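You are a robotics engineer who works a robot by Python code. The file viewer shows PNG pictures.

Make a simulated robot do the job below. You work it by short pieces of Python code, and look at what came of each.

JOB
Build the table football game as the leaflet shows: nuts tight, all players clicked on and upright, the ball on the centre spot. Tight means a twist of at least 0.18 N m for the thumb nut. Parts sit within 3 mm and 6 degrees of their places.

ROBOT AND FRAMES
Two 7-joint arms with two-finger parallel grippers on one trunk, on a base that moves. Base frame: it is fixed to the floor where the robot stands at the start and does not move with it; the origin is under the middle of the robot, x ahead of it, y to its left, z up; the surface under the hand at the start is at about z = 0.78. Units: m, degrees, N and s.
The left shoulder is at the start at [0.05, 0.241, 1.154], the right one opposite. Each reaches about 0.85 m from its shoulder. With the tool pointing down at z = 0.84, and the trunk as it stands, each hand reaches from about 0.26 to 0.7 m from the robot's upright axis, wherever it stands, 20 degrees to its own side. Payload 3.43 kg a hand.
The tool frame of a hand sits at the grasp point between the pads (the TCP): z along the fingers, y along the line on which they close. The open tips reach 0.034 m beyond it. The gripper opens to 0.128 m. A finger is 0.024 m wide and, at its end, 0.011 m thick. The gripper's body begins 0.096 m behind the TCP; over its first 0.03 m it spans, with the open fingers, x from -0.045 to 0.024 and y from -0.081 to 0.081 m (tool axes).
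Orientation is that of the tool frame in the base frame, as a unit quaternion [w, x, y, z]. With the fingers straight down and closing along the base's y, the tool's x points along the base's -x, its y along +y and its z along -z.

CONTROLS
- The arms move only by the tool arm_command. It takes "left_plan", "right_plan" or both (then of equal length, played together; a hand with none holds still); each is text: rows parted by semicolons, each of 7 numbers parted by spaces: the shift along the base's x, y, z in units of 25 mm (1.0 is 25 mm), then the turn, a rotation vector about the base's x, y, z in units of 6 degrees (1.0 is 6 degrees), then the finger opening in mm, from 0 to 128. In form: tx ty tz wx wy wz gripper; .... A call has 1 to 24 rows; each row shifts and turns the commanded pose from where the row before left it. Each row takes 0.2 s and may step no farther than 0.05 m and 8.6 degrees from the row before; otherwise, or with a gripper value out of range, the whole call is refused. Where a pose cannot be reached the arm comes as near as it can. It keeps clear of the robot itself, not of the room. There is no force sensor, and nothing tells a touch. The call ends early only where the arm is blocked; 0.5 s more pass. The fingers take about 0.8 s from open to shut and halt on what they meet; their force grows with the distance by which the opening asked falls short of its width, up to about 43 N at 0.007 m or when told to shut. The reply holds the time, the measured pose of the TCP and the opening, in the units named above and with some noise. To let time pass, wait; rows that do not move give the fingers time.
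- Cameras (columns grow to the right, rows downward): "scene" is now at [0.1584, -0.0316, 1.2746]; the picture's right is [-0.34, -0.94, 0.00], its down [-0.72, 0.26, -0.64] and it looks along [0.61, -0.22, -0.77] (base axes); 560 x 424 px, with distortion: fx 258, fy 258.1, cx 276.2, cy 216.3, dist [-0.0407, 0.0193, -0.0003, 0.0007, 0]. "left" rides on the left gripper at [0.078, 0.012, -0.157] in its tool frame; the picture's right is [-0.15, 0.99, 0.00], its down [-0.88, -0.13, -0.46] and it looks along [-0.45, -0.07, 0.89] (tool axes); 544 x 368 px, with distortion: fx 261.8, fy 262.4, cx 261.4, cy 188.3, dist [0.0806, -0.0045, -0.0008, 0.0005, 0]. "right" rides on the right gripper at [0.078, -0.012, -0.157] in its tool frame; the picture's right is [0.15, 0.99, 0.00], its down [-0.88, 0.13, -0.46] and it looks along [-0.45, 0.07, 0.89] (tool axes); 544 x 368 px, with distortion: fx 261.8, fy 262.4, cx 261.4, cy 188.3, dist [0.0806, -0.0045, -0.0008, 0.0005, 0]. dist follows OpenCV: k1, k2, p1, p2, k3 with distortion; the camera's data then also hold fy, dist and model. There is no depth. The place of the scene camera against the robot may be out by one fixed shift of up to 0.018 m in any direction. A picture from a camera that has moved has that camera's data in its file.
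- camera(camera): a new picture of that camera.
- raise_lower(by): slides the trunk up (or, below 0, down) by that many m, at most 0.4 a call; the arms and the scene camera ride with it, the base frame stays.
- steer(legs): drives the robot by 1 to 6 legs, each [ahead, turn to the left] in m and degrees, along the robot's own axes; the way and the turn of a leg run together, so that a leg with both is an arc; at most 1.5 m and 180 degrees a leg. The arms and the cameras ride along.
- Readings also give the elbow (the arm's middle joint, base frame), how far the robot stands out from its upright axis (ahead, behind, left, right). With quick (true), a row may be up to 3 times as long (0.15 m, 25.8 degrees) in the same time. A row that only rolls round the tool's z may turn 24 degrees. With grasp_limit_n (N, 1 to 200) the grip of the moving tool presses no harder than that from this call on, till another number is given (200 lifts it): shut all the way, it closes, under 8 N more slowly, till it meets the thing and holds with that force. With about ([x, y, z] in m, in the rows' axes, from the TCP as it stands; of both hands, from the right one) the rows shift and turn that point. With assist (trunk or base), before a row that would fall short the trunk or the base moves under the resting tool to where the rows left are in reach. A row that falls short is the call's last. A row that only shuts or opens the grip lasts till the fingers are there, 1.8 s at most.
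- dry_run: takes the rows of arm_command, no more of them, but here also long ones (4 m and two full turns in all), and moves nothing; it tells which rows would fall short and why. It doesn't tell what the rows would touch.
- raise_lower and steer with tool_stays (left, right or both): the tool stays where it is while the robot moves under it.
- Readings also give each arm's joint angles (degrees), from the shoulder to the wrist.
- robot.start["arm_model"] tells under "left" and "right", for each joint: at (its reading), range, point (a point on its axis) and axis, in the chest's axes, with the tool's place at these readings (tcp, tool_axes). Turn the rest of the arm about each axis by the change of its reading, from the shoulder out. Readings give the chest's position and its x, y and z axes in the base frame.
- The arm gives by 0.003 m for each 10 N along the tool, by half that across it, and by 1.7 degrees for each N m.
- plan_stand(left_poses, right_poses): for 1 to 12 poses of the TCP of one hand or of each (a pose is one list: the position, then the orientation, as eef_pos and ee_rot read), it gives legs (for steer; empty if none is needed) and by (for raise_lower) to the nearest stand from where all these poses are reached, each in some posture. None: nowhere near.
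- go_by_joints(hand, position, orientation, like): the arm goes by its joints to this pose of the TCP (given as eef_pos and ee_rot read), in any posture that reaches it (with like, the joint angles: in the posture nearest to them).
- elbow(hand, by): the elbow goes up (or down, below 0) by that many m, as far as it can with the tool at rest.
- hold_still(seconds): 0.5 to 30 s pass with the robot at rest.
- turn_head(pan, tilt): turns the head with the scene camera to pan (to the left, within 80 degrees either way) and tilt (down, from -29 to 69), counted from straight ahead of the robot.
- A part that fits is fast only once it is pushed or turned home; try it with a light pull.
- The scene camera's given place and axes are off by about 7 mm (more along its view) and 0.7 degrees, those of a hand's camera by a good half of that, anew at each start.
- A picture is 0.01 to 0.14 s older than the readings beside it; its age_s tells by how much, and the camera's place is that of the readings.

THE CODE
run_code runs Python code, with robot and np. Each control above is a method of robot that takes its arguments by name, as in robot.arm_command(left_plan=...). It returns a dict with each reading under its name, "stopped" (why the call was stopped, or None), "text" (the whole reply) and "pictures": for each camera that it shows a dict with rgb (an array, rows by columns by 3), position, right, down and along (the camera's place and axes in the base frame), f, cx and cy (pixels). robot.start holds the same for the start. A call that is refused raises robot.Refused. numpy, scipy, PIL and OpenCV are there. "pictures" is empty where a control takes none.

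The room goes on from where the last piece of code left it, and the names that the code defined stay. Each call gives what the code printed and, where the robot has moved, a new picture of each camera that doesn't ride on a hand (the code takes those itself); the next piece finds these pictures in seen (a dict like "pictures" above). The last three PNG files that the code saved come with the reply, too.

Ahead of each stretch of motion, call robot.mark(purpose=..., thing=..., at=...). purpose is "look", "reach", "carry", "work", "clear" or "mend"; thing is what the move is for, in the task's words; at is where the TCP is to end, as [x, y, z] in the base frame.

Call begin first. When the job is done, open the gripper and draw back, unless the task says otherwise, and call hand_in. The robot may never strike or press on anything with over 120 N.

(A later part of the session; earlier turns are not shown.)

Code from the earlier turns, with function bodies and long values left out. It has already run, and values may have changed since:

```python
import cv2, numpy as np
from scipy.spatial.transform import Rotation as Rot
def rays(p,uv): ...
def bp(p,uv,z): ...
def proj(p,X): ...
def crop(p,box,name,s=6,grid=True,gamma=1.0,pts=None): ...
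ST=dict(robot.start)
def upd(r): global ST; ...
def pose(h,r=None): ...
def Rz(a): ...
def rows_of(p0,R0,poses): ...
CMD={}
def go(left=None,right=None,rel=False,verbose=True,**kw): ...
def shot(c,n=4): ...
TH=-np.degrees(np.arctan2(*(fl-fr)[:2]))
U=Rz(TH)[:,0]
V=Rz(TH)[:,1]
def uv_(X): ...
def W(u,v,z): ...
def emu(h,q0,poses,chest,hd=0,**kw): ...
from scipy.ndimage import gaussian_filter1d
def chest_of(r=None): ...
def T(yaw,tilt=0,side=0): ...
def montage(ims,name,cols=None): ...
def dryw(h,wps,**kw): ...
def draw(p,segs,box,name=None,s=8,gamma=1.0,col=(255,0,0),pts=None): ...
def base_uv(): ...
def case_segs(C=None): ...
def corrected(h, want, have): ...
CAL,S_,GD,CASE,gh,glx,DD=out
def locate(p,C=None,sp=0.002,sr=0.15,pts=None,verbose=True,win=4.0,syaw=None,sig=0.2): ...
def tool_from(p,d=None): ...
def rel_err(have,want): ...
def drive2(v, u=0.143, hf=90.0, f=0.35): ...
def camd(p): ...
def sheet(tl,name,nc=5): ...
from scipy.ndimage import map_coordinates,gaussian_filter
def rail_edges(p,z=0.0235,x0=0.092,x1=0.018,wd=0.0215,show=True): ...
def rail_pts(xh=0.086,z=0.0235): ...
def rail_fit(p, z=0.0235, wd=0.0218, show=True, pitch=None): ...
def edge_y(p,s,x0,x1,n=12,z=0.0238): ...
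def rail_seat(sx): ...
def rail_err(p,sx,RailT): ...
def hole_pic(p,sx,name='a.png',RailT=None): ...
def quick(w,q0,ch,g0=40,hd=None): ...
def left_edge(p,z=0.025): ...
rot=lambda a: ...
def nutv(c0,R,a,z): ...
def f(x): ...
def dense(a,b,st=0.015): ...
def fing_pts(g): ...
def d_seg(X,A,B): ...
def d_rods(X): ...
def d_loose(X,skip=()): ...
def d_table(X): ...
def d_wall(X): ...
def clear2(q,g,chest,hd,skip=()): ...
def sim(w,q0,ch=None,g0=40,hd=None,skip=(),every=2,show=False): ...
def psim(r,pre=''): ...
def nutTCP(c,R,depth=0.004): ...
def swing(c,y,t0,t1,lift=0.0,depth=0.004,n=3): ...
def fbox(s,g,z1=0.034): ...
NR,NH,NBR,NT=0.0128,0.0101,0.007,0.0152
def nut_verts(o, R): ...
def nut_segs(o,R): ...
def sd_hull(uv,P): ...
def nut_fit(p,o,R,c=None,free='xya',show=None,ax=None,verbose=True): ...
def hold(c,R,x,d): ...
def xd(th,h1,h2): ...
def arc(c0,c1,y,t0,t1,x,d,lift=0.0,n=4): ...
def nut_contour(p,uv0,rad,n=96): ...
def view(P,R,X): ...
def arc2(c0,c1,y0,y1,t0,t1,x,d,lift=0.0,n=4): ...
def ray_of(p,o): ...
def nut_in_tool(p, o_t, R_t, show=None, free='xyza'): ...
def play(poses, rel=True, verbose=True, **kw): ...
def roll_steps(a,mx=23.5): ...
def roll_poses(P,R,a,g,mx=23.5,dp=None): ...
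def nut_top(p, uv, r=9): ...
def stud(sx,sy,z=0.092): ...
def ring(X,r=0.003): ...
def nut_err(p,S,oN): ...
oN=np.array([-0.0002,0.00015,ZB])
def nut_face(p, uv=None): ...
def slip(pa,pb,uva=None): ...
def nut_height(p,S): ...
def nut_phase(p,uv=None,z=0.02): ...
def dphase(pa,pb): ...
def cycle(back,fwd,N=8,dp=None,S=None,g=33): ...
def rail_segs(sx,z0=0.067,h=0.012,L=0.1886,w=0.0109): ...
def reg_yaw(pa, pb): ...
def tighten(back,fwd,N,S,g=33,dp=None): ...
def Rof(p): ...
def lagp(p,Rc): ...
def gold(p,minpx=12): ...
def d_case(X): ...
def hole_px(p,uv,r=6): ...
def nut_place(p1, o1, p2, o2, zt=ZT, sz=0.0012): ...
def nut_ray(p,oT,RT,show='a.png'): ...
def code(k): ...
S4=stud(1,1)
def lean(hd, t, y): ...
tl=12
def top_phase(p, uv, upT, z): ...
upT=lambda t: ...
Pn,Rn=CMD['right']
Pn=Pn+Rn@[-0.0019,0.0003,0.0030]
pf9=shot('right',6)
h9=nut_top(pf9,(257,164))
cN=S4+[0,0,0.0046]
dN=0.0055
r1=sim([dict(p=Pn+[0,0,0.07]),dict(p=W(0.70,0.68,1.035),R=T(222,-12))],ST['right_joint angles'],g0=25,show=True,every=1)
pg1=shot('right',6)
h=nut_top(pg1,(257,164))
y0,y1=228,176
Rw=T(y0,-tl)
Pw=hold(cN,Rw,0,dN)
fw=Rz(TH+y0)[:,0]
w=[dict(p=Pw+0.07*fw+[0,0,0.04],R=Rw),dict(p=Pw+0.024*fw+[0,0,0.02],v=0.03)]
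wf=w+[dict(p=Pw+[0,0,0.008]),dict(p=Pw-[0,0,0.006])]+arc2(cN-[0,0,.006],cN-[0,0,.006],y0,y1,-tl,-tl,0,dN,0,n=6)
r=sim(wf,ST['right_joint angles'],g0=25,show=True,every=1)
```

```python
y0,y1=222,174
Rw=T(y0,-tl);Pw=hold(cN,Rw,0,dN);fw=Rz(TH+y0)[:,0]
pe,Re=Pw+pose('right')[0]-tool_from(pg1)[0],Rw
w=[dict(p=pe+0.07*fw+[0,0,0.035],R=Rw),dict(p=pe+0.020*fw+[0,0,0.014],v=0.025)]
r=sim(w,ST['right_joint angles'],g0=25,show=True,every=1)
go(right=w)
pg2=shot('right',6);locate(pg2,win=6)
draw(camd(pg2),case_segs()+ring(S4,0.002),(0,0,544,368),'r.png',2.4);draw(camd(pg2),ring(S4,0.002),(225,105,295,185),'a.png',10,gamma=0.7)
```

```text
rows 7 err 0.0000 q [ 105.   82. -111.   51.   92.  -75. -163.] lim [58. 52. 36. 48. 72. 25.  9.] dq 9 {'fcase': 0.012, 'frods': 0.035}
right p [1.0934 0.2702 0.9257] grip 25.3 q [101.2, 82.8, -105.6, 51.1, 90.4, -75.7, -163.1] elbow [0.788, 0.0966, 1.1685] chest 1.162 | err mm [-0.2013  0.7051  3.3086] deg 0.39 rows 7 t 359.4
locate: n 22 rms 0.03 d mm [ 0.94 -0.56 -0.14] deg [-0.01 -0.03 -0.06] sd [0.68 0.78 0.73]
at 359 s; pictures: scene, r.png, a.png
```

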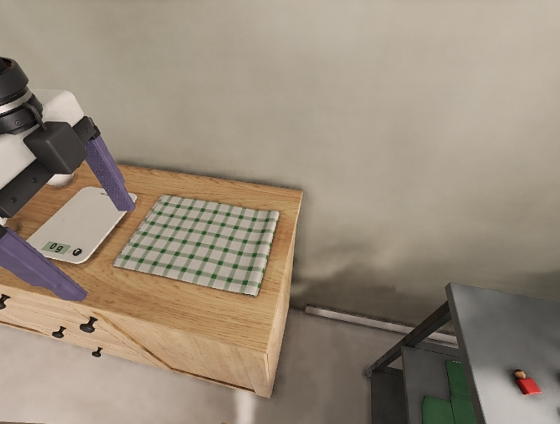

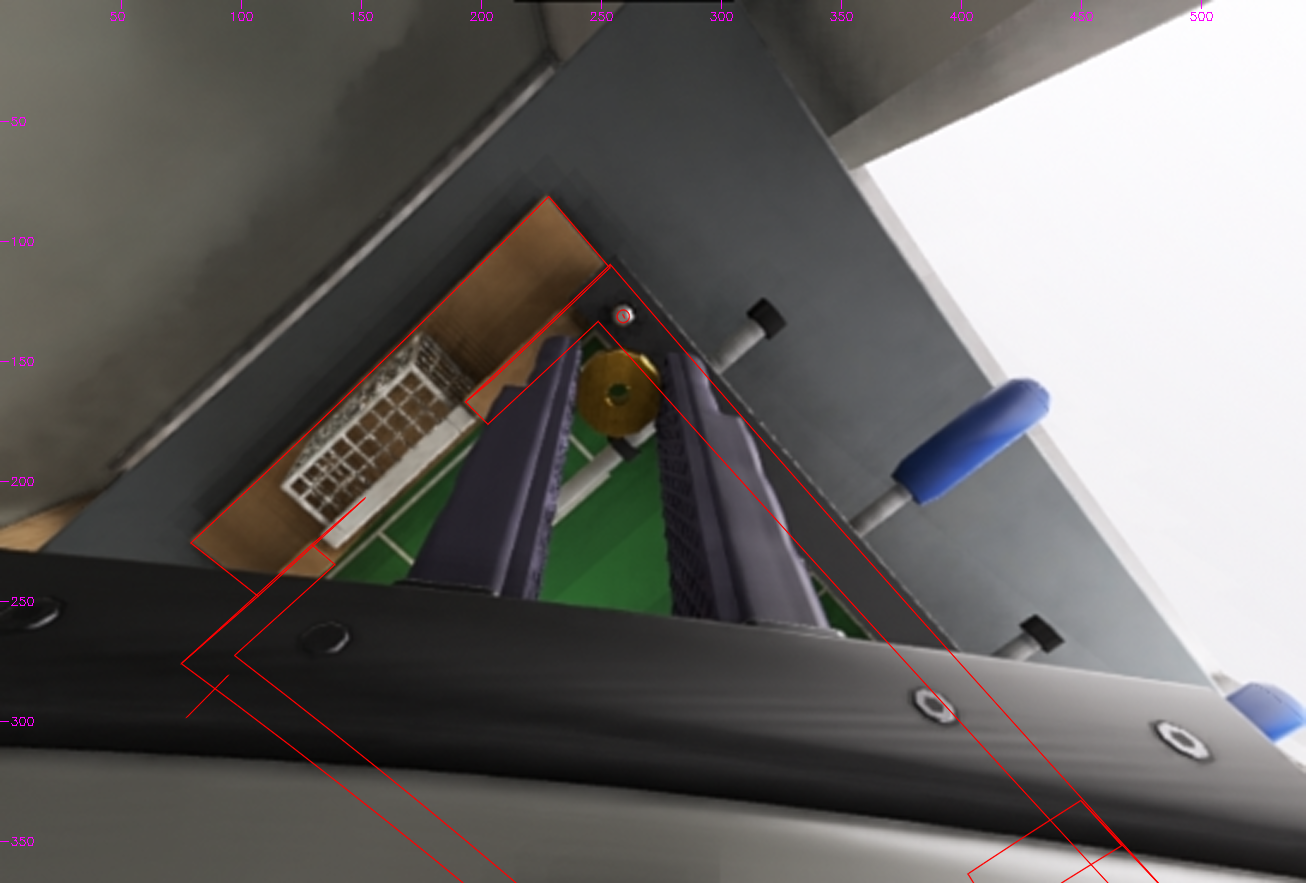

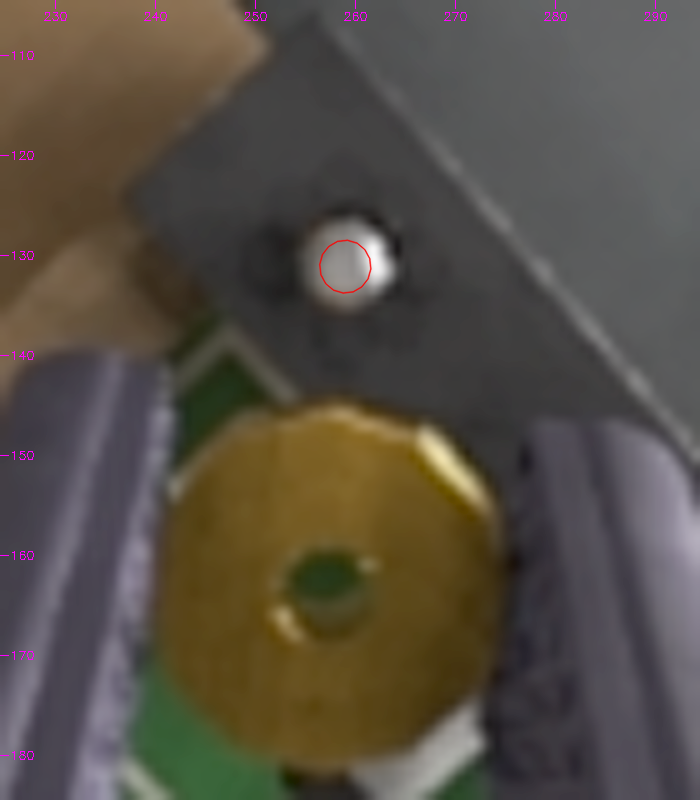

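```python
oN4=np.array([0.00083,0.00002,0.0236])-upT(12)*NT
S4m=bp(camd(pg2),np.array([259.2,130.8]),S4[2]);print((S4m-S4)@CASE['R']*1e3)
want=(S4m-Rw@oN4,Rw);have=tool_from(pg2);rel_err(have,want)
pe,Re=corrected('right',want,have)
go(right=[dict(p=pe+[0,0,0.008]+0.004*fw,R=Re,n=2,blend=0),dict(p=pe+[0,0,0.003],n=2)],rel=True)
pg3=shot('right',6);locate(pg3,win=5);e=nut_err(pg3,S4m,oN4)
def track(pa,pb,z,mask):
    # correct pb's camera place from points of the plane z that both pictures show
    ca=camd(pa);ga,gb=[cv2.GaussianBlur(cv2.cvtColor(p['rgb'],cv2.COLOR_RGB2GRAY),(0,0),0.7) for p in(pa,pb)]
    a=cv2.goodFeaturesToTrack(ga,60,0.02,5,mask=mask);X=bp(ca,a[:,0],z);b0=proj(camd(pb),X).astype(np.float32)[:,None]
    b,st,_=cv2.calcOpticalFlowPyrLK(ga,gb,a,b0.copy(),winSize=(11,11),maxLevel=0,flags=cv2.OPTFLOW_USE_INITIAL_FLOW);return a[:,0],(b-b0)[:,0]
draw(camd(pg3),case_segs()+ring(S4m,0.002),(100,60,400,260),'r.png',4);draw(camd(pg3),ring(S4m,0.002),(225,120,295,200),'a.png',10,gamma=0.7)
```

```text
[0.2907 0.0699 0.    ]
have-want (case axes) mm [-15.7  -14.29  11.44] deg [ 0.1  -0.07 -0.33]
right p [1.1125 0.2784 0.9152] grip 25.3 q [101.2, 75.8, -113.1, 39.0, 99.0, -72.5, -169.6] elbow [0.7927, 0.1353, 1.1737] chest 1.161 | err mm [-0.9053  1.2515  1.2449] deg 0.36 rows 4 t 360.7
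locate: n 12 rms 0.02 d mm [ 0.21 -0.5  -0.01] deg [-0.01 -0.01  0.  ] sd [0.89 0.79 1.93]
collar - stud top (case) mm [-0.95  1.42  2.51] tilt [9.19 7.75]
at 361 s; pictures: scene, r.png, a.png
```

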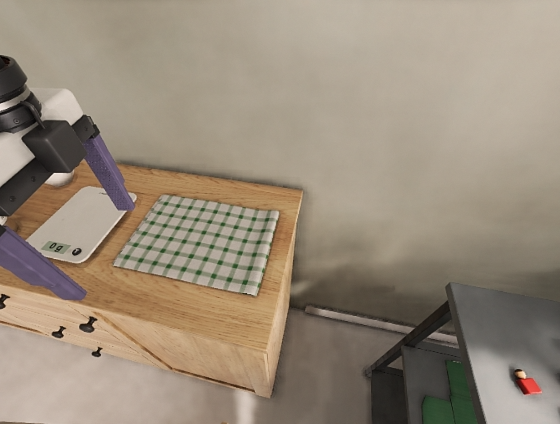

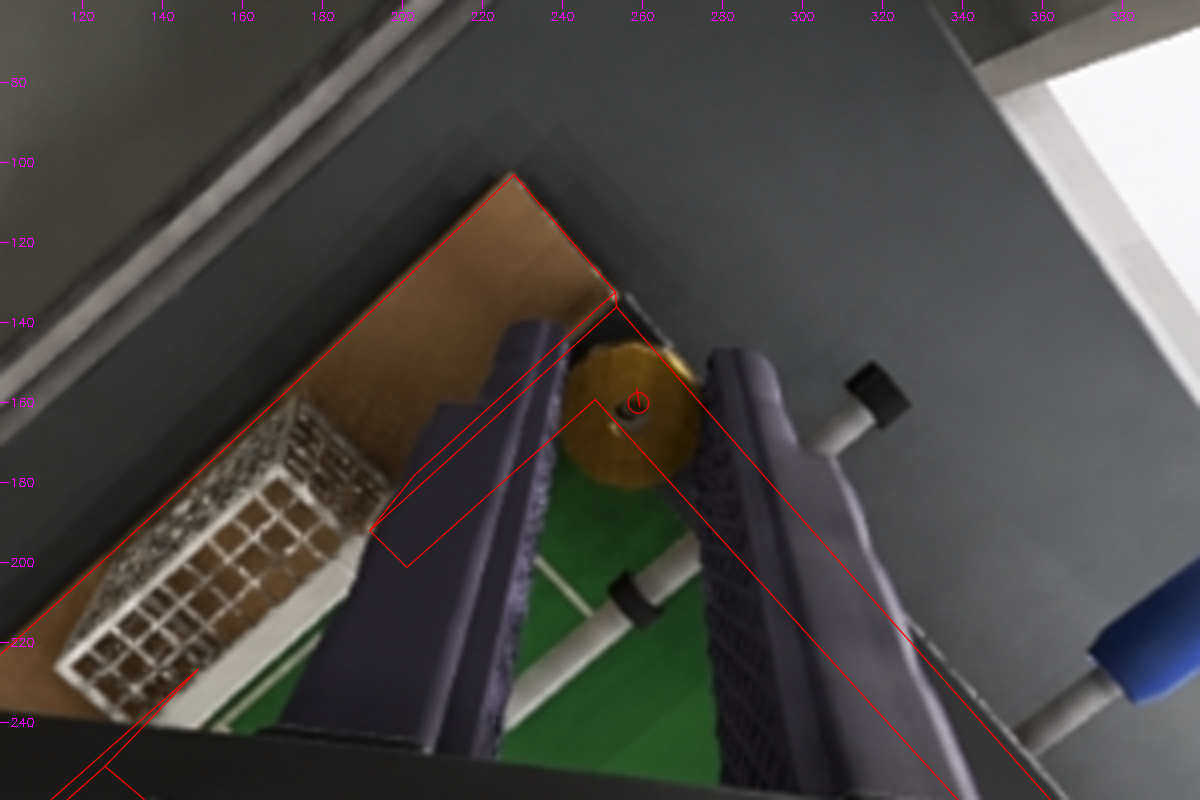

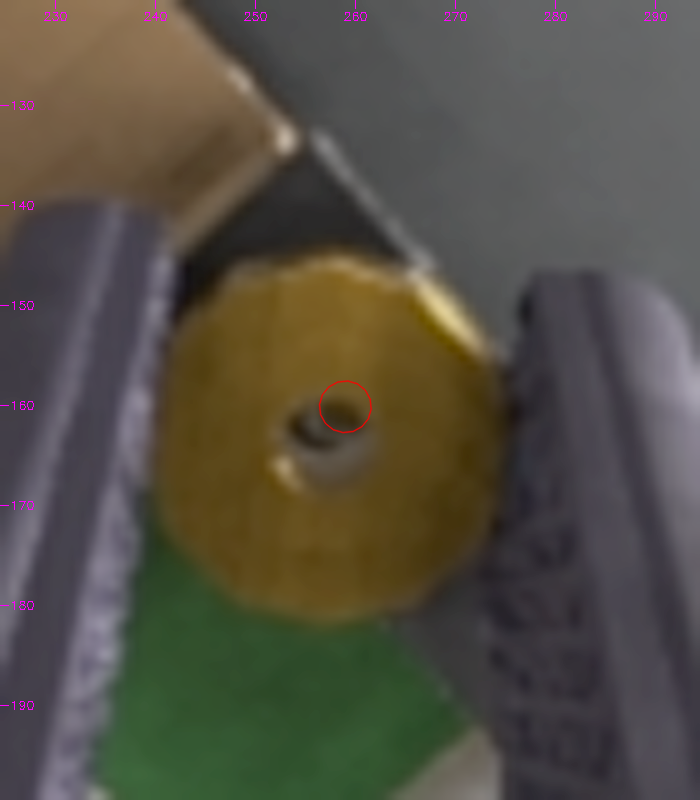

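```python
Pn,Rn=CMD['right'];dp=-CASE['R']@np.r_[e[:2]*0.8,0]
go(right=[dict(p=Pn+dp+[0,0,-0.001],n=1,blend=0),dict(p=Pn+dp+[0,0,-0.004],n=2)],rel=True)
pg4=shot('right',6);locate(pg4,win=5);e=nut_err(pg4,S4m,oN4)
montage([draw(camd(pg4),case_segs()+ring(S4m,0.002),(205,90,305,200),None,7,gamma=0.7),crop(pg4,(205,90,305,200),None,7,gamma=0.7)],'a.png')
```

```text
right p [1.1139 0.2764 0.9116] grip 24.8 q [100.5, 75.9, -112.9, 38.9, 99.4, -72.0, -169.9] elbow [0.7953, 0.131, 1.1701] chest 1.161 | err mm [0.1984 0.5859 1.6449] deg 0.36 rows 3 t 361.6
locate: n 13 rms 0.03 d mm [ 0.29 -0.49 -0.03] deg [-0.01 -0.01 -0.01] sd [0.89 0.77 1.93]
collar - stud top (case) mm [-0.08 -0.49 -2.5 ] tilt [9.16 7.73]
at 362 s; pictures: scene, a.png
```

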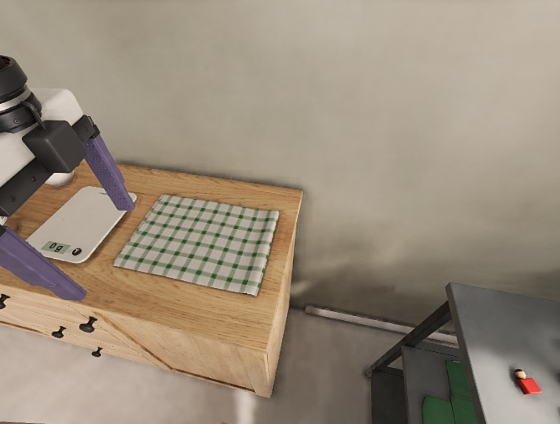

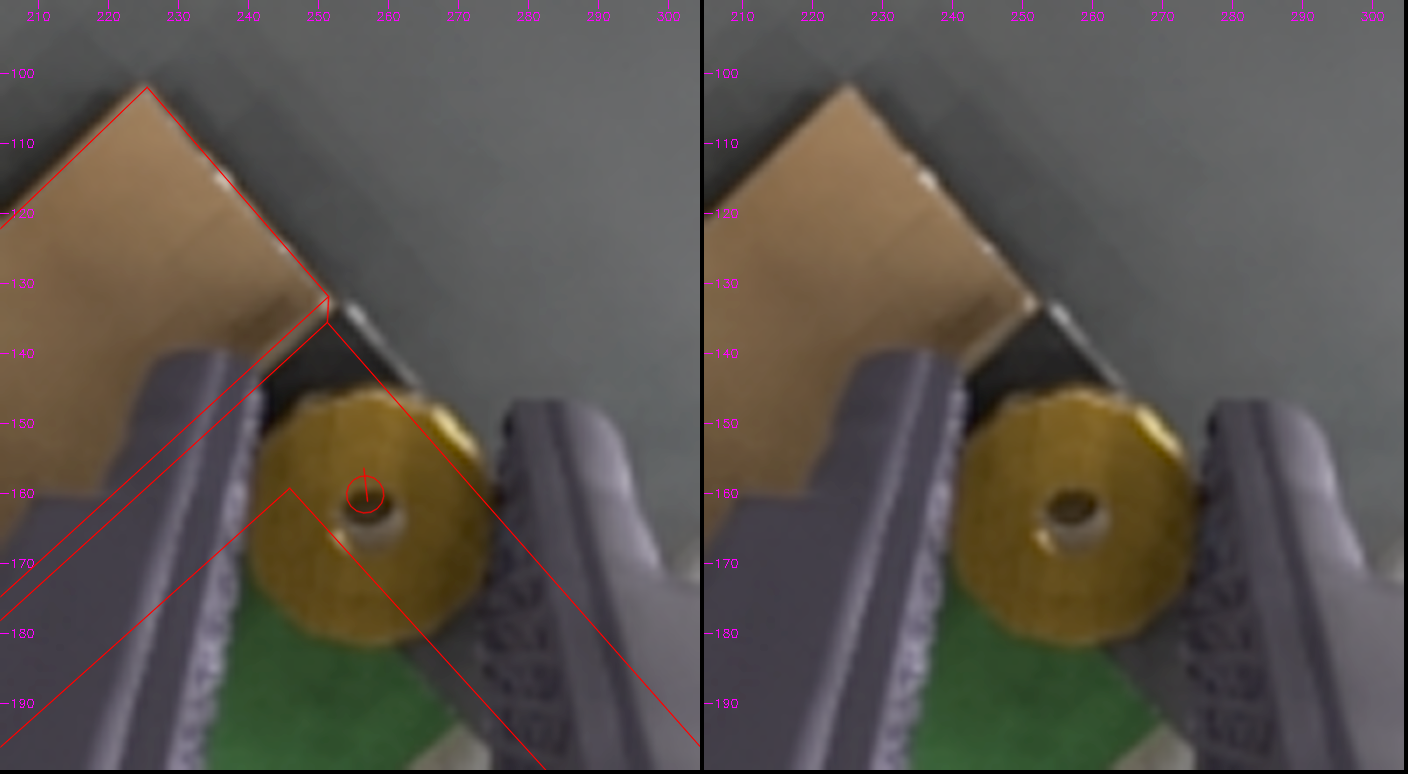

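```python
Pn,Rn=CMD['right']
go(right=[dict(p=Pn+[0,0.0002,-0.0056],n=3,blend=0)],rel=True)
pg5=shot('right',6);locate(pg5,win=5);e=nut_err(pg5,S4m,oN4)
print(top_phase(pg4,(257.5,163.6),upT(12),0.0236),top_phase(pg5,(257.5,163.6),upT(12),0.0236))
for nm in('pt2','pt3','pt4','pt5'):
    if nm in globals(): print(nm,end=' ');nut_err(globals()[nm],stud(-1,1),oN)
montage([draw(camd(pg5),case_segs()+ring(S4m,0.002),(205,90,305,200),None,7,gamma=0.7),crop(pg5,(205,90,305,200),None,7,gamma=0.7)],'a.png')
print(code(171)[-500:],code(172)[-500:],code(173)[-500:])
```

```text
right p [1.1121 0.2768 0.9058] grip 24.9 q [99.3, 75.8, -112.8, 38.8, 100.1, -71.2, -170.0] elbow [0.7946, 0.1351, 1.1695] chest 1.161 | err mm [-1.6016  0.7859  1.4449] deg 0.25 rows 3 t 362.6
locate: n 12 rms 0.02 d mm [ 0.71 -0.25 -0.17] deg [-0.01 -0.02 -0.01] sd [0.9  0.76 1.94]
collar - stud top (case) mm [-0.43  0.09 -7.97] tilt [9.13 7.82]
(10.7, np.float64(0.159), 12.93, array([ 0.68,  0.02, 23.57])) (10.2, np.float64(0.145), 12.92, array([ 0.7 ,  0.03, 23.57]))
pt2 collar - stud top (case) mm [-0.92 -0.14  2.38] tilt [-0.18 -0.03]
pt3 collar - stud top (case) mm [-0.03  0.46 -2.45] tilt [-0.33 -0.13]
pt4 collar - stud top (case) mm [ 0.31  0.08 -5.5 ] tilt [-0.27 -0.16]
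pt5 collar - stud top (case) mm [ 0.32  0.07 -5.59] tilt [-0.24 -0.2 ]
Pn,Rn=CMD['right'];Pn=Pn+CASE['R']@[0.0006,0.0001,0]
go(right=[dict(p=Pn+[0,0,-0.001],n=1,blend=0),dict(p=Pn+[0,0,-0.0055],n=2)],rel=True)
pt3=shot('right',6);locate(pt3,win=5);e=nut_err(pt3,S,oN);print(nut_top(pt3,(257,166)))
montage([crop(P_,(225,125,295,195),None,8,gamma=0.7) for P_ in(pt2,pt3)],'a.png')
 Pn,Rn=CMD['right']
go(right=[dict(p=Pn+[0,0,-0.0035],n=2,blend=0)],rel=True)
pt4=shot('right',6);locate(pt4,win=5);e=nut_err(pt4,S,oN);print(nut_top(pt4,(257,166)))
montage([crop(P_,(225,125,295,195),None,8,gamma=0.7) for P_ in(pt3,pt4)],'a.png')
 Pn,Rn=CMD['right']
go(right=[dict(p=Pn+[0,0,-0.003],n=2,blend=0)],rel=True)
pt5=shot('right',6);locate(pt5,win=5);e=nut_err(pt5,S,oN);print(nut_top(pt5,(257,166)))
at 363 s; pictures: scene, a.png
```

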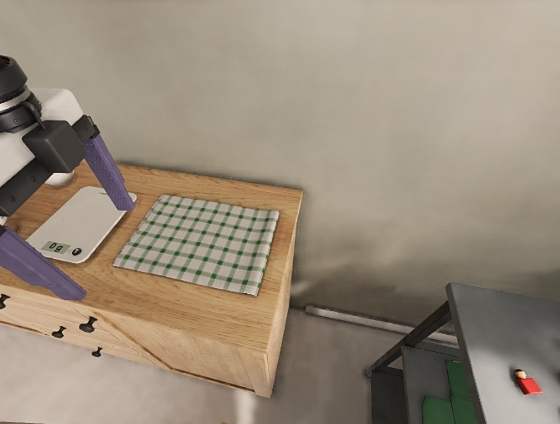

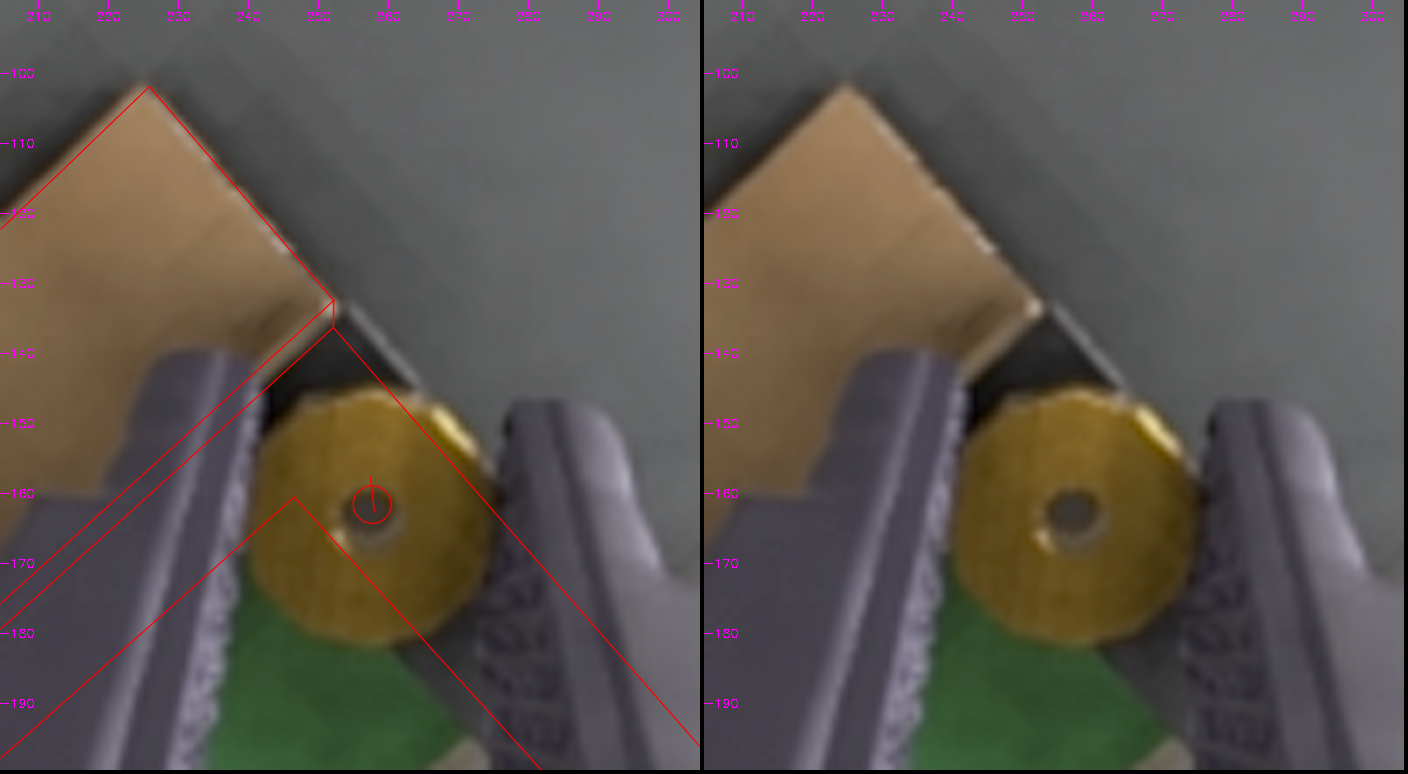

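```python
Pn,Rn=CMD['right']
go(right=[dict(p=Pn+[0,0,-0.003],n=2,blend=0)],rel=True)
pg6=shot('right',6);locate(pg6,win=5);e=nut_err(pg6,S4m,oN4)
print(top_phase(pg6,(257.5,163.6),upT(12),0.0236))
for P_ in(pg2,pg3,pg4,pg5,pg6): print(P_['r']['right_eef_pos'],tool_from(P_,np.zeros(6))[0].round(4))
montage([crop(P_,(205,90,305,200),None,7,gamma=0.7) for P_ in(pg5,pg6)],'a.png')
```

```text
right p [1.1122 0.2768 0.9058] grip 24.7 q [98.6, 75.2, -112.6, 37.4, 101.0, -71.4, -170.7] elbow [0.7948, 0.1393, 1.1699] chest 1.161 | err mm [-1.5016  0.7859  4.4449] deg 0.23 rows 2 t 363.5
locate: n 12 rms 0.01 d mm [-0.24  0.13  0.05] deg [ 0.    0.01 -0.01] sd [0.89 0.76 1.93]
collar - stud top (case) mm [-0.11  0.09 -6.47] tilt [8.96 7.78]
(8.8, np.float64(0.138), 12.9, array([ 0.67,  0.02, 23.57]))
[1.0934, 0.2702, 0.9257] [1.0922 0.2691 0.9245]
[1.1125, 0.2784, 0.9152] [1.1123 0.2781 0.9154]
[1.1139, 0.2764, 0.9116] [1.1123 0.276  0.9105]
[1.1121, 0.2768, 0.9058] [1.1117 0.2766 0.9051]
[1.1122, 0.2768, 0.9058] [1.1129 0.2757 0.9064]
at 364 s; pictures: scene, a.png
```

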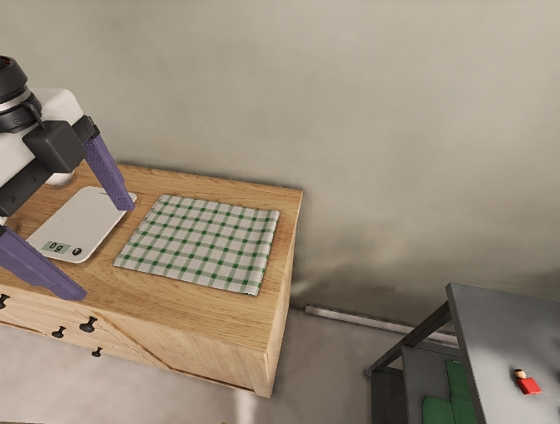

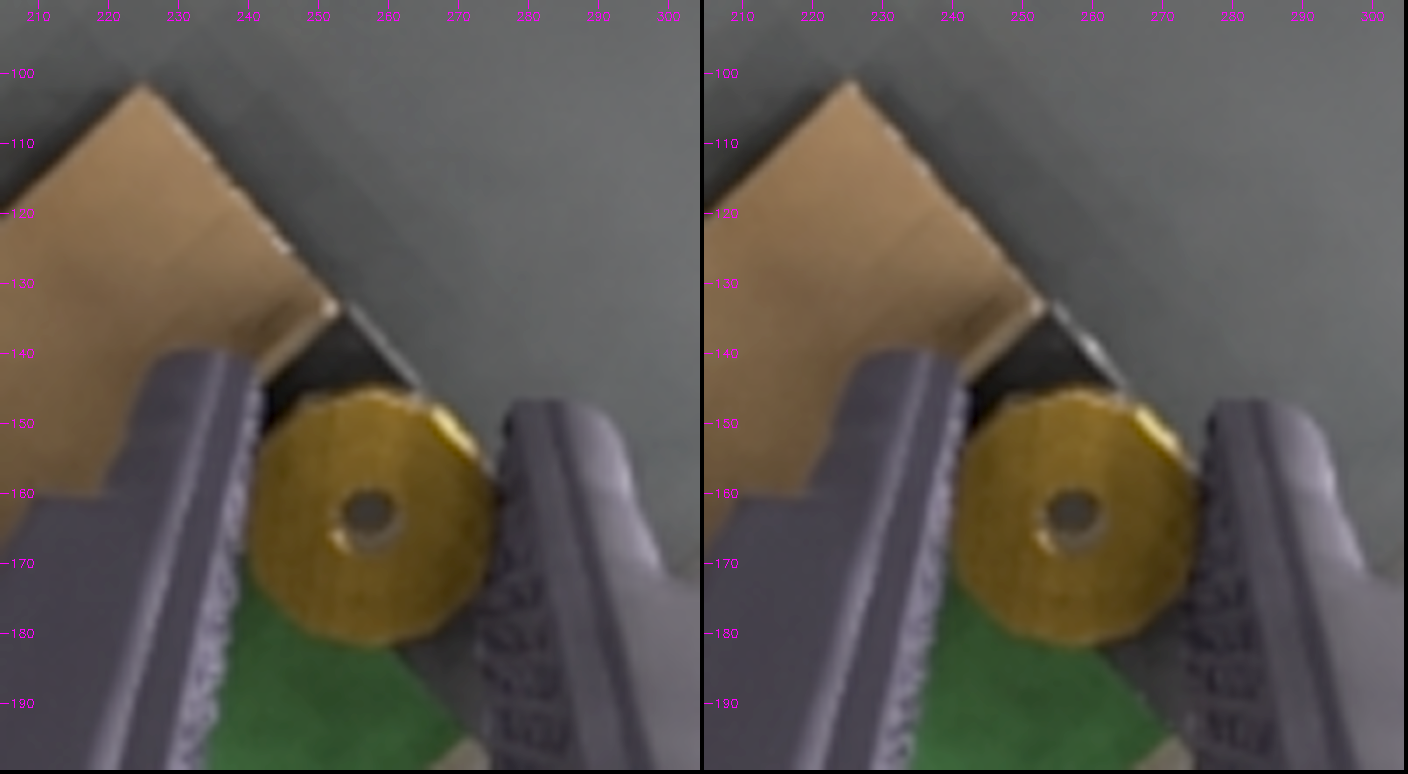

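```python
Pn,Rn=CMD['right'];cA=Pn+Rn@oN4
robot.mark(purpose='work',thing='thumb nut',at=[float(v) for v in Pn])
st=np.cumsum([5,8,8,8,8,8,5]);ps=[(cA+Rz(-a)@(Pn-cA),Rz(-a)@Rn,0) for a in st]
o=emu('right',ST['right_joint angles'],ps,*chest_of());print(np.round(o[-1][0]),max(e for q,e in o))
print(robot.dry_run(right_plan='; '.join(rows_of(Pn,Rn,ps)))['text'])
play(ps)
pg7=shot('right',6);locate(pg7,win=5);e=nut_err(pg7,S4m,oN4);print(top_phase(pg7,(257.5,163.6),upT(12),0.0236))
montage([draw(camd(pg7),case_segs()+ring(S4m,0.002),(150,60,400,260),None,3.5,gamma=0.7),crop(pg7,(205,100,305,200),None,7,gamma=0.7)],'a.png')
```

```text
[  94.   64. -116.   24.  101.  -76. -122.] 3.070657831995121e-06
every row is in reach
right p [1.1126 0.281  0.9055] grip 24.7 q [93.4, 64.8, -111.3, 24.7, 97.1, -77.5, -121.8] elbow [0.7946, 0.1926, 1.1623] chest 1.161 | err mm [-1.6  0.2  4.1] deg 0.09 rows 7 t 365.4
locate: n 94 rms 0.09 d mm [-0.15  0.57  0.27] deg [-0.13  0.1   0.05] sd [0.33 0.3  0.23]
collar - stud top (case) mm [-0.46 -0.07 -7.9 ] tilt [11.64 -2.06]
(7.9, np.float64(0.131), 12.84, array([ 0.79,  0.29, 23.59]))
at 365 s; pictures: scene, a.png
```

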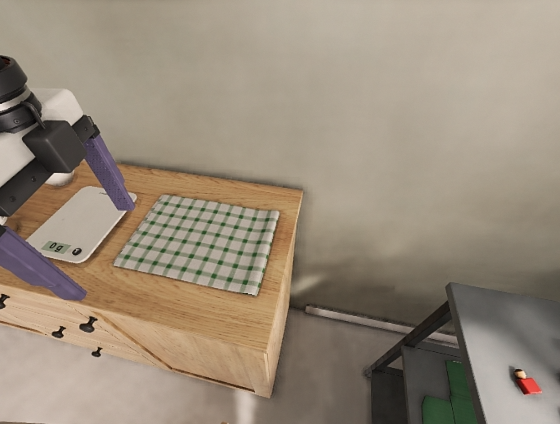

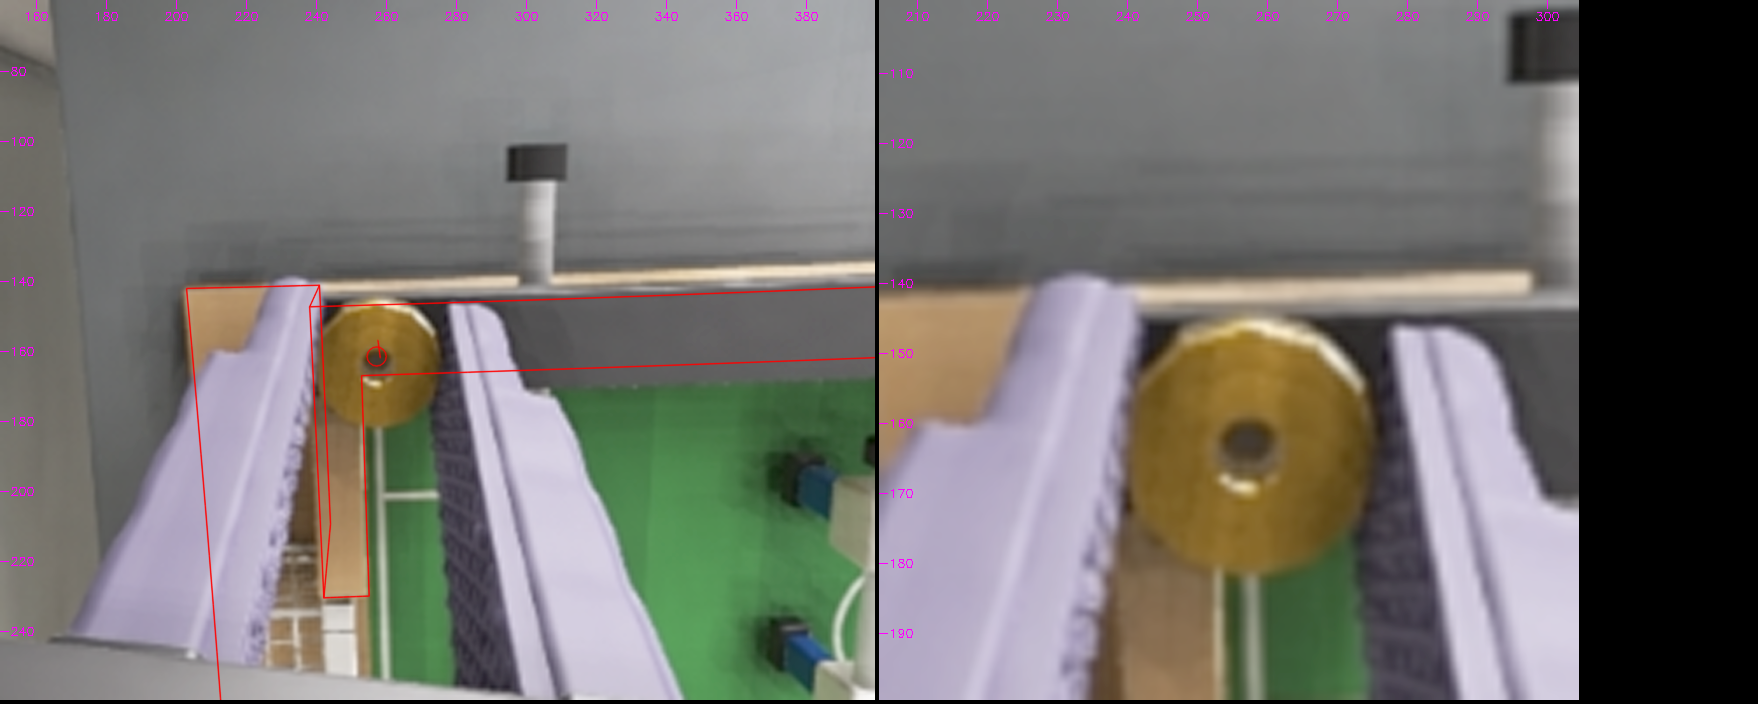

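```python
Rl=lean(33,8.5,218);cL=S4m+[0,0,0.0015];Pl=hold(cL,Rl,0,0.007)
have=tool_from(pg7);pe,Re=corrected('right',(Pl,Rl),have);pe=pe+[0,0,0.0027]
Pn,Rn=CMD['right']
w=[dict(p=Pn+[0,0,0.002],g=34,n=2,gnow=True,blend=0),dict(p=(Pn+pe)/2+[0,0,0.001]+0.0006*Rz(TH+33)[:,0]*-1,R=Rot.from_matrix([Rn,Re]).mean().as_matrix()),dict(p=pe,R=Re)]
r=sim(w,ST['right_joint angles'],g0=25,show=True,every=1)
ps=roll_poses(pe,Re,326,0);o=emu('right',r['q'],ps,*chest_of());print(np.round([q for q,e in o])[::3],max(e for q,e in o))
print([{k:round(float(v),3) for k,v in clear2(q,33,*chest_of()).items() if v<0.06} for q,e in o[::4]])
dryw('right',w)
go(right=[dict(g=34,n=1,gnow=True,p=Pn+[0,0,0.002])],rel=True)
go(right=w[1:],rel=True)
pg8=shot('right',6);locate(pg8,win=5);rel_err(tool_from(pg8),(Pl,Rl))
h=nut_top(pg8,(257,167));print(h,proj(camd(pg8),(S4m+[0,0,NT-0.0055])[None]))
montage([draw(camd(pg8),case_segs()+ring(S4m+[0,0,NT-0.0055],0.0125),(205,100,305,200),None,7,gamma=0.7),crop(pg8,(205,100,305,200),None,7,gamma=0.7)],'a.png')
```

```text
rows 8 err 0.0035 q [  85.   70.  -87.   27.   89.  -79. -171.] lim [76. 77. 36. 22. 63. 36.  1.] dq 21 {'fcase': 0.0, 'frods': 0.017}
[[  85.   68.  -87.   22.   89.  -79. -160.]
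 [  85.   68.  -87.   22.   89.  -79.  -91.]
 [  85.   68.  -87.   22.   89.  -79.  -22.]
 [  85.   68.  -87.   22.   89.  -79.   48.]
 [  85.   68.  -87.   22.   89.  -79.  117.]] 8.927483595025986e-06
[{'fcase': 0.001, 'frods': 0.017}, {'fcase': -0.0, 'frods': 0.02}, {'fcase': 0.001, 'frods': 0.016}, {'fcase': 0.0, 'frods': 0.022}]
dry: every row is in reach
right p [1.1144 0.2815 0.9061] grip 33.9 q [93.6, 64.8, -111.3, 24.9, 96.9, -77.5, -121.6] elbow [0.7949, 0.1956, 1.1642] chest 1.161 | err mm [0.19   0.7447 2.7449] deg 0.09 rows 1 t 366.0
right p [1.1144 0.2783 0.9041] grip 33.9 q [90.2, 68.7, -103.4, 25.1, 100.3, -75.9, -171.9] elbow [0.7953, 0.1698, 1.1621] chest 1.166 | err mm [-1.1541  1.2976  2.0663] deg 0.30 rows 7 t 367.7
locate: n 8 rms 0.02 d mm [ 0.08  0.   -0.03] deg [-0. -0. -0.] sd [1.11 1.89 1.92]
have-want (case axes) mm [-0.28  1.29  0.22] deg [0.29 0.   0.07]
[257.6704 164.9669] [[259.1091 166.6252]]
at 368 s; pictures: scene, a.png
```

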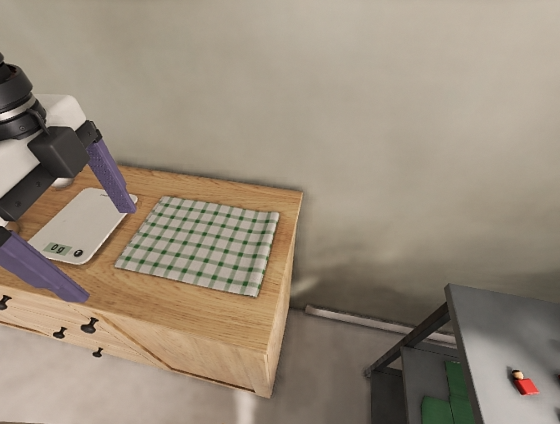

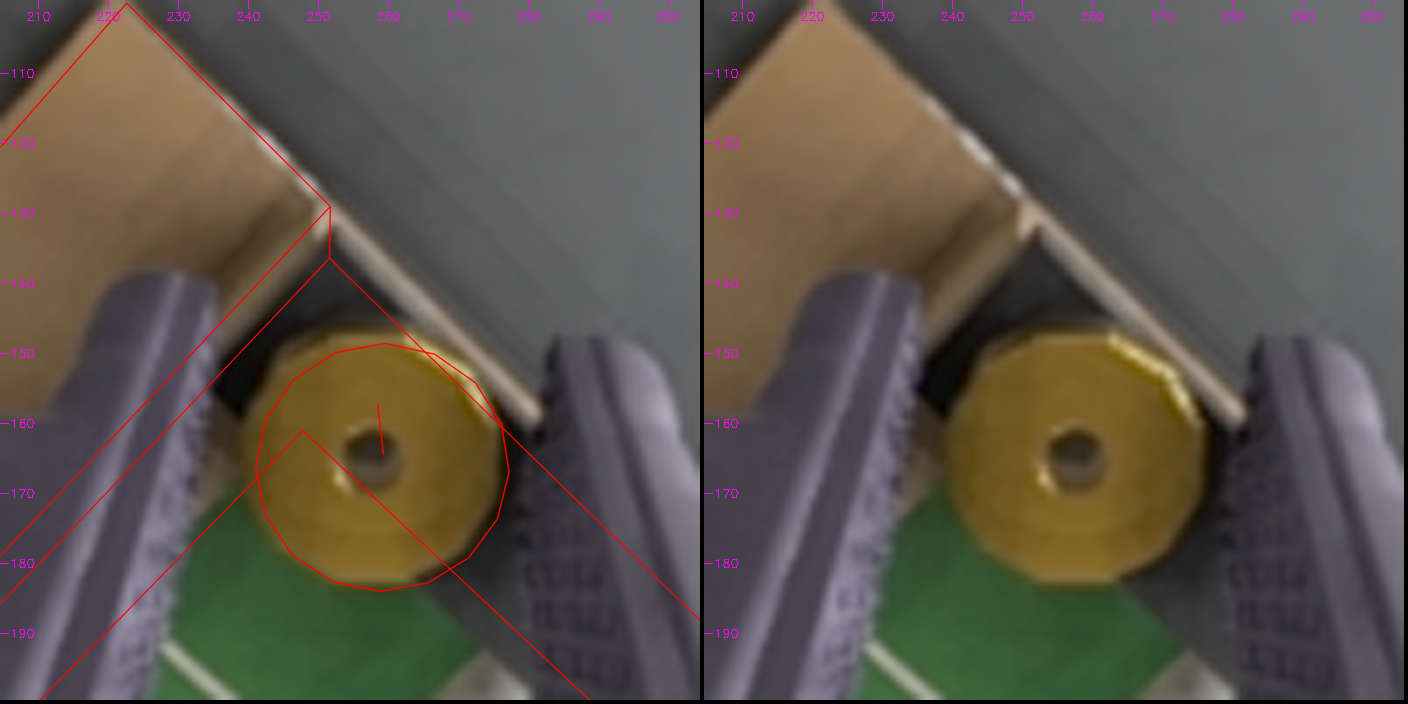

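```python
def nut_now(p,S,zt):
    # nut top from a picture: phase against the case (deg mod 30), radius seen at height zt, centre against the stud
    c=camd(p);uv=nut_top(p,proj(c,np.array([np.r_[S[:2],zt]]))[0]);o=bp(c,uv,zt);a=np.radians(np.arange(0,360,3.));r=np.arange(0.0105,0.0150,0.00005)
    ex,ey=CASE['R'][:,0],-CASE['R'][:,1]
    X=o+(np.outer(r,np.cos(a))[...,None]*ex+np.outer(r,np.sin(a))[...,None]*ey).reshape(-1,3);q=proj(c,X)
    im=p['rgb'].astype(float);g=gaussian_filter(im[...,0]-0.8*im[...,2],0.4);A=map_coordinates(g,[q[:,1],q[:,0]],order=3).reshape(len(r),-1)
    G=np.clip(-np.gradient(A,axis=0),0,None)**3;rr=(G*r[:,None]).sum(0)/G.sum(0);res=np.clip(rr-gaussian_filter1d(rr,4,mode='wrap'),-4e-4,4e-4);k=(res*np.exp(12j*a)).mean()
    d=rays(c,uv[None])[0];t=((S-c['position'])[:2]@d[:2])/(d[:2]@d[:2]);Xh=c['position']+t*d
    return dict(ph=round(float(np.degrees(np.angle(k))/12%30),1),amp=round(float(abs(k))*2e3,2),r=round(float(np.median(rr))*1e3,2),gap=round(float(Xh[2]-CASE['c'][2]-0.081-NT)*1e3,1),off=((o-S)@CASE['R']*1e3)[:2].round(1),px=uv.round(1))
Pn,Rn=CMD['right']
play([(Pn,Rn,0)],grasp_limit_n=6,verbose=False);pa=shot('right',4);print(ST['right_grip_width'])
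play(roll_poses(Pn,Rn,328,0));pb=shot('right',6);locate(pb,win=5);rel_err(tool_from(pb),(Pl,Rl@Rz(328)))
zt=CASE['c'][2]+0.081+NT+0.004
print(nut_now(pa,S4m,zt),nut_now(pb,S4m,zt),sep='\n')
montage([crop(P_,(205,100,305,200),None,7,gamma=0.7) for P_ in(pa,pb)],'a.png');log4=[(pa,pb)]
```

```text
0.0253
right p [1.114  0.2781 0.9038] grip 25.5 q [87.8, 67.9, -99.8, 23.4, 98.8, -76.4, 155.6] elbow [0.7948, 0.1782, 1.1627] chest 1.170 | err mm [-1.6  1.1  1.8] deg 0.23 rows 15 t 372.9
locate: n 21 rms 0.04 d mm [-0.7  -0.01 -0.08] deg [-0.   -0.05 -0.02] sd [0.9  1.91 0.8 ]
have-want (case axes) mm [-0.68  1.25  0.42] deg [ 0.04  0.1  -0.15]
{'ph': 1.9, 'amp': 0.1, 'r': 12.54, 'gap': -1.3, 'off': array([0.1, 1.5]), 'px': array([257.4, 164.2])}
{'ph': 7.7, 'amp': 0.07, 'r': 12.82, 'gap': -2.8, 'off': array([-0.2,  2. ]), 'px': array([258.4, 164.1])}
at 373 s; pictures: scene, a.png
```

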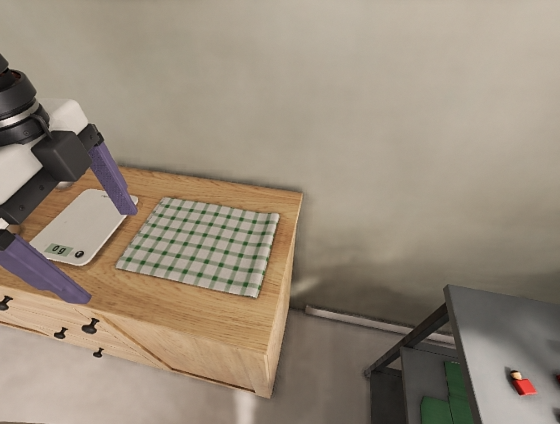

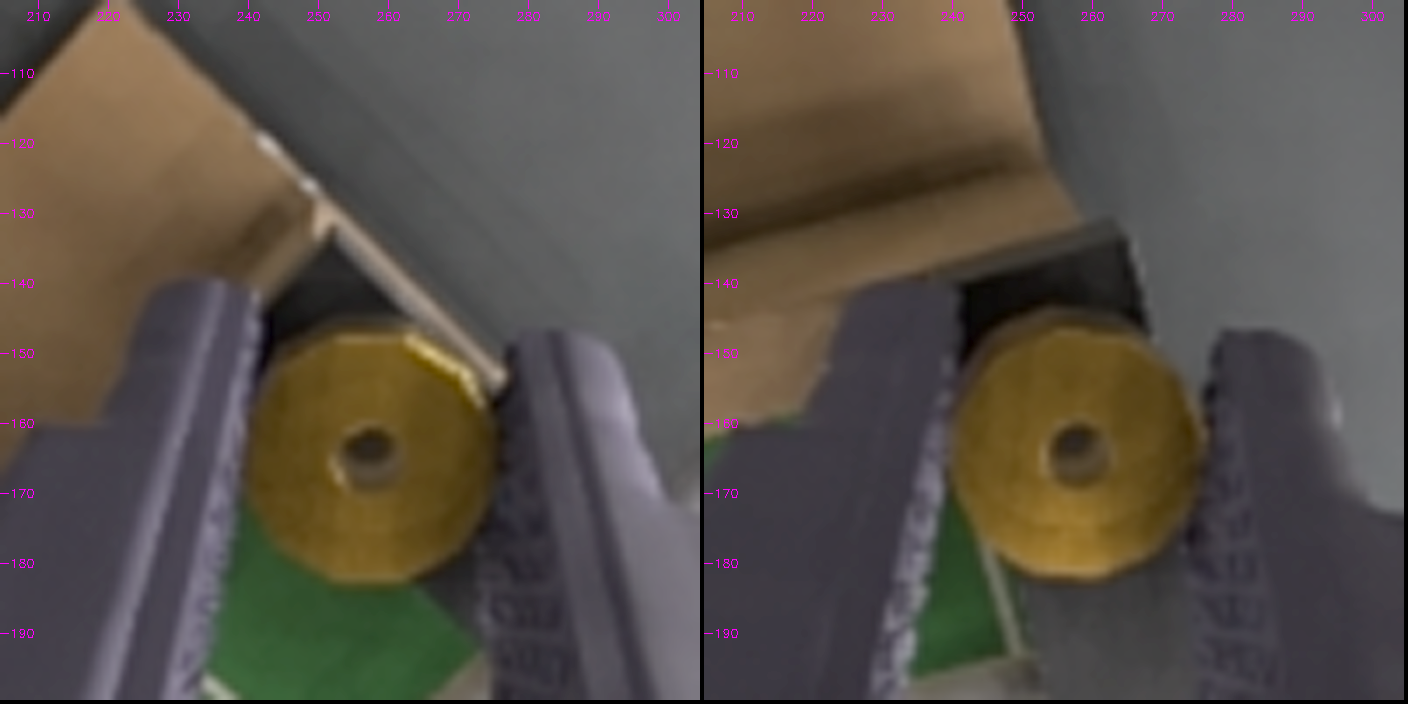

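```python
Pn,Rn=CMD['right'];dp=CASE['R']@[0.0003,-0.0004,0]
play([(Pn,Rn,34)]+roll_poses(Pn+dp,Rn,-143,34),verbose=False);pm=shot('right',6);locate(pm,win=5);rel_err(tool_from(pm),(Pl,Rl@Rz(185)));print(nut_now(pm,S4m,zt))
Pn,Rn=CMD['right']
ps=roll_poses(Pn,Rn,-183,34);play(ps+[(Pn,ps[-1][1],0)],grasp_limit_n=8);pa=shot('right',6);print(nut_now(pa,S4m,zt))
montage([draw(camd(pm),ring(S4m+[0,0,NT-0.0055],0.0125)+ring(S4m+[0,0,NT-0.011],0.0125),(205,100,305,200),None,7,gamma=0.7),crop(pa,(205,100,305,200),None,7,gamma=0.7)],'a.png')
```

```text
locate: n 54 rms 0.03 d mm [ 3.32 -0.63  0.3 ] deg [-0.01 -0.09 -0.02] sd [0.69 0.67 0.38]
have-want (case axes) mm [1.   0.47 2.36] deg [-0.    0.11  0.24]
{'ph': 5.4, 'amp': 0.16, 'r': 12.7, 'gap': 2.8, 'off': array([-0.5, -0.5]), 'px': array([257.1, 163.8])}
right p [1.1145 0.2773 0.9046] grip 25.1 q [83.8, 67.6, -88.7, 22.7, 91.3, -77.9, -171.0] elbow [0.7948, 0.177, 1.1576] chest 1.170 | err mm [-1.2  0.8  2.6] deg 0.30 rows 10 t 378.9
{'ph': 5.8, 'amp': 0.1, 'r': 12.66, 'gap': 0.9, 'off': array([-0.2,  1.3]), 'px': array([257.4, 164.6])}
at 379 s; pictures: scene, a.png
```

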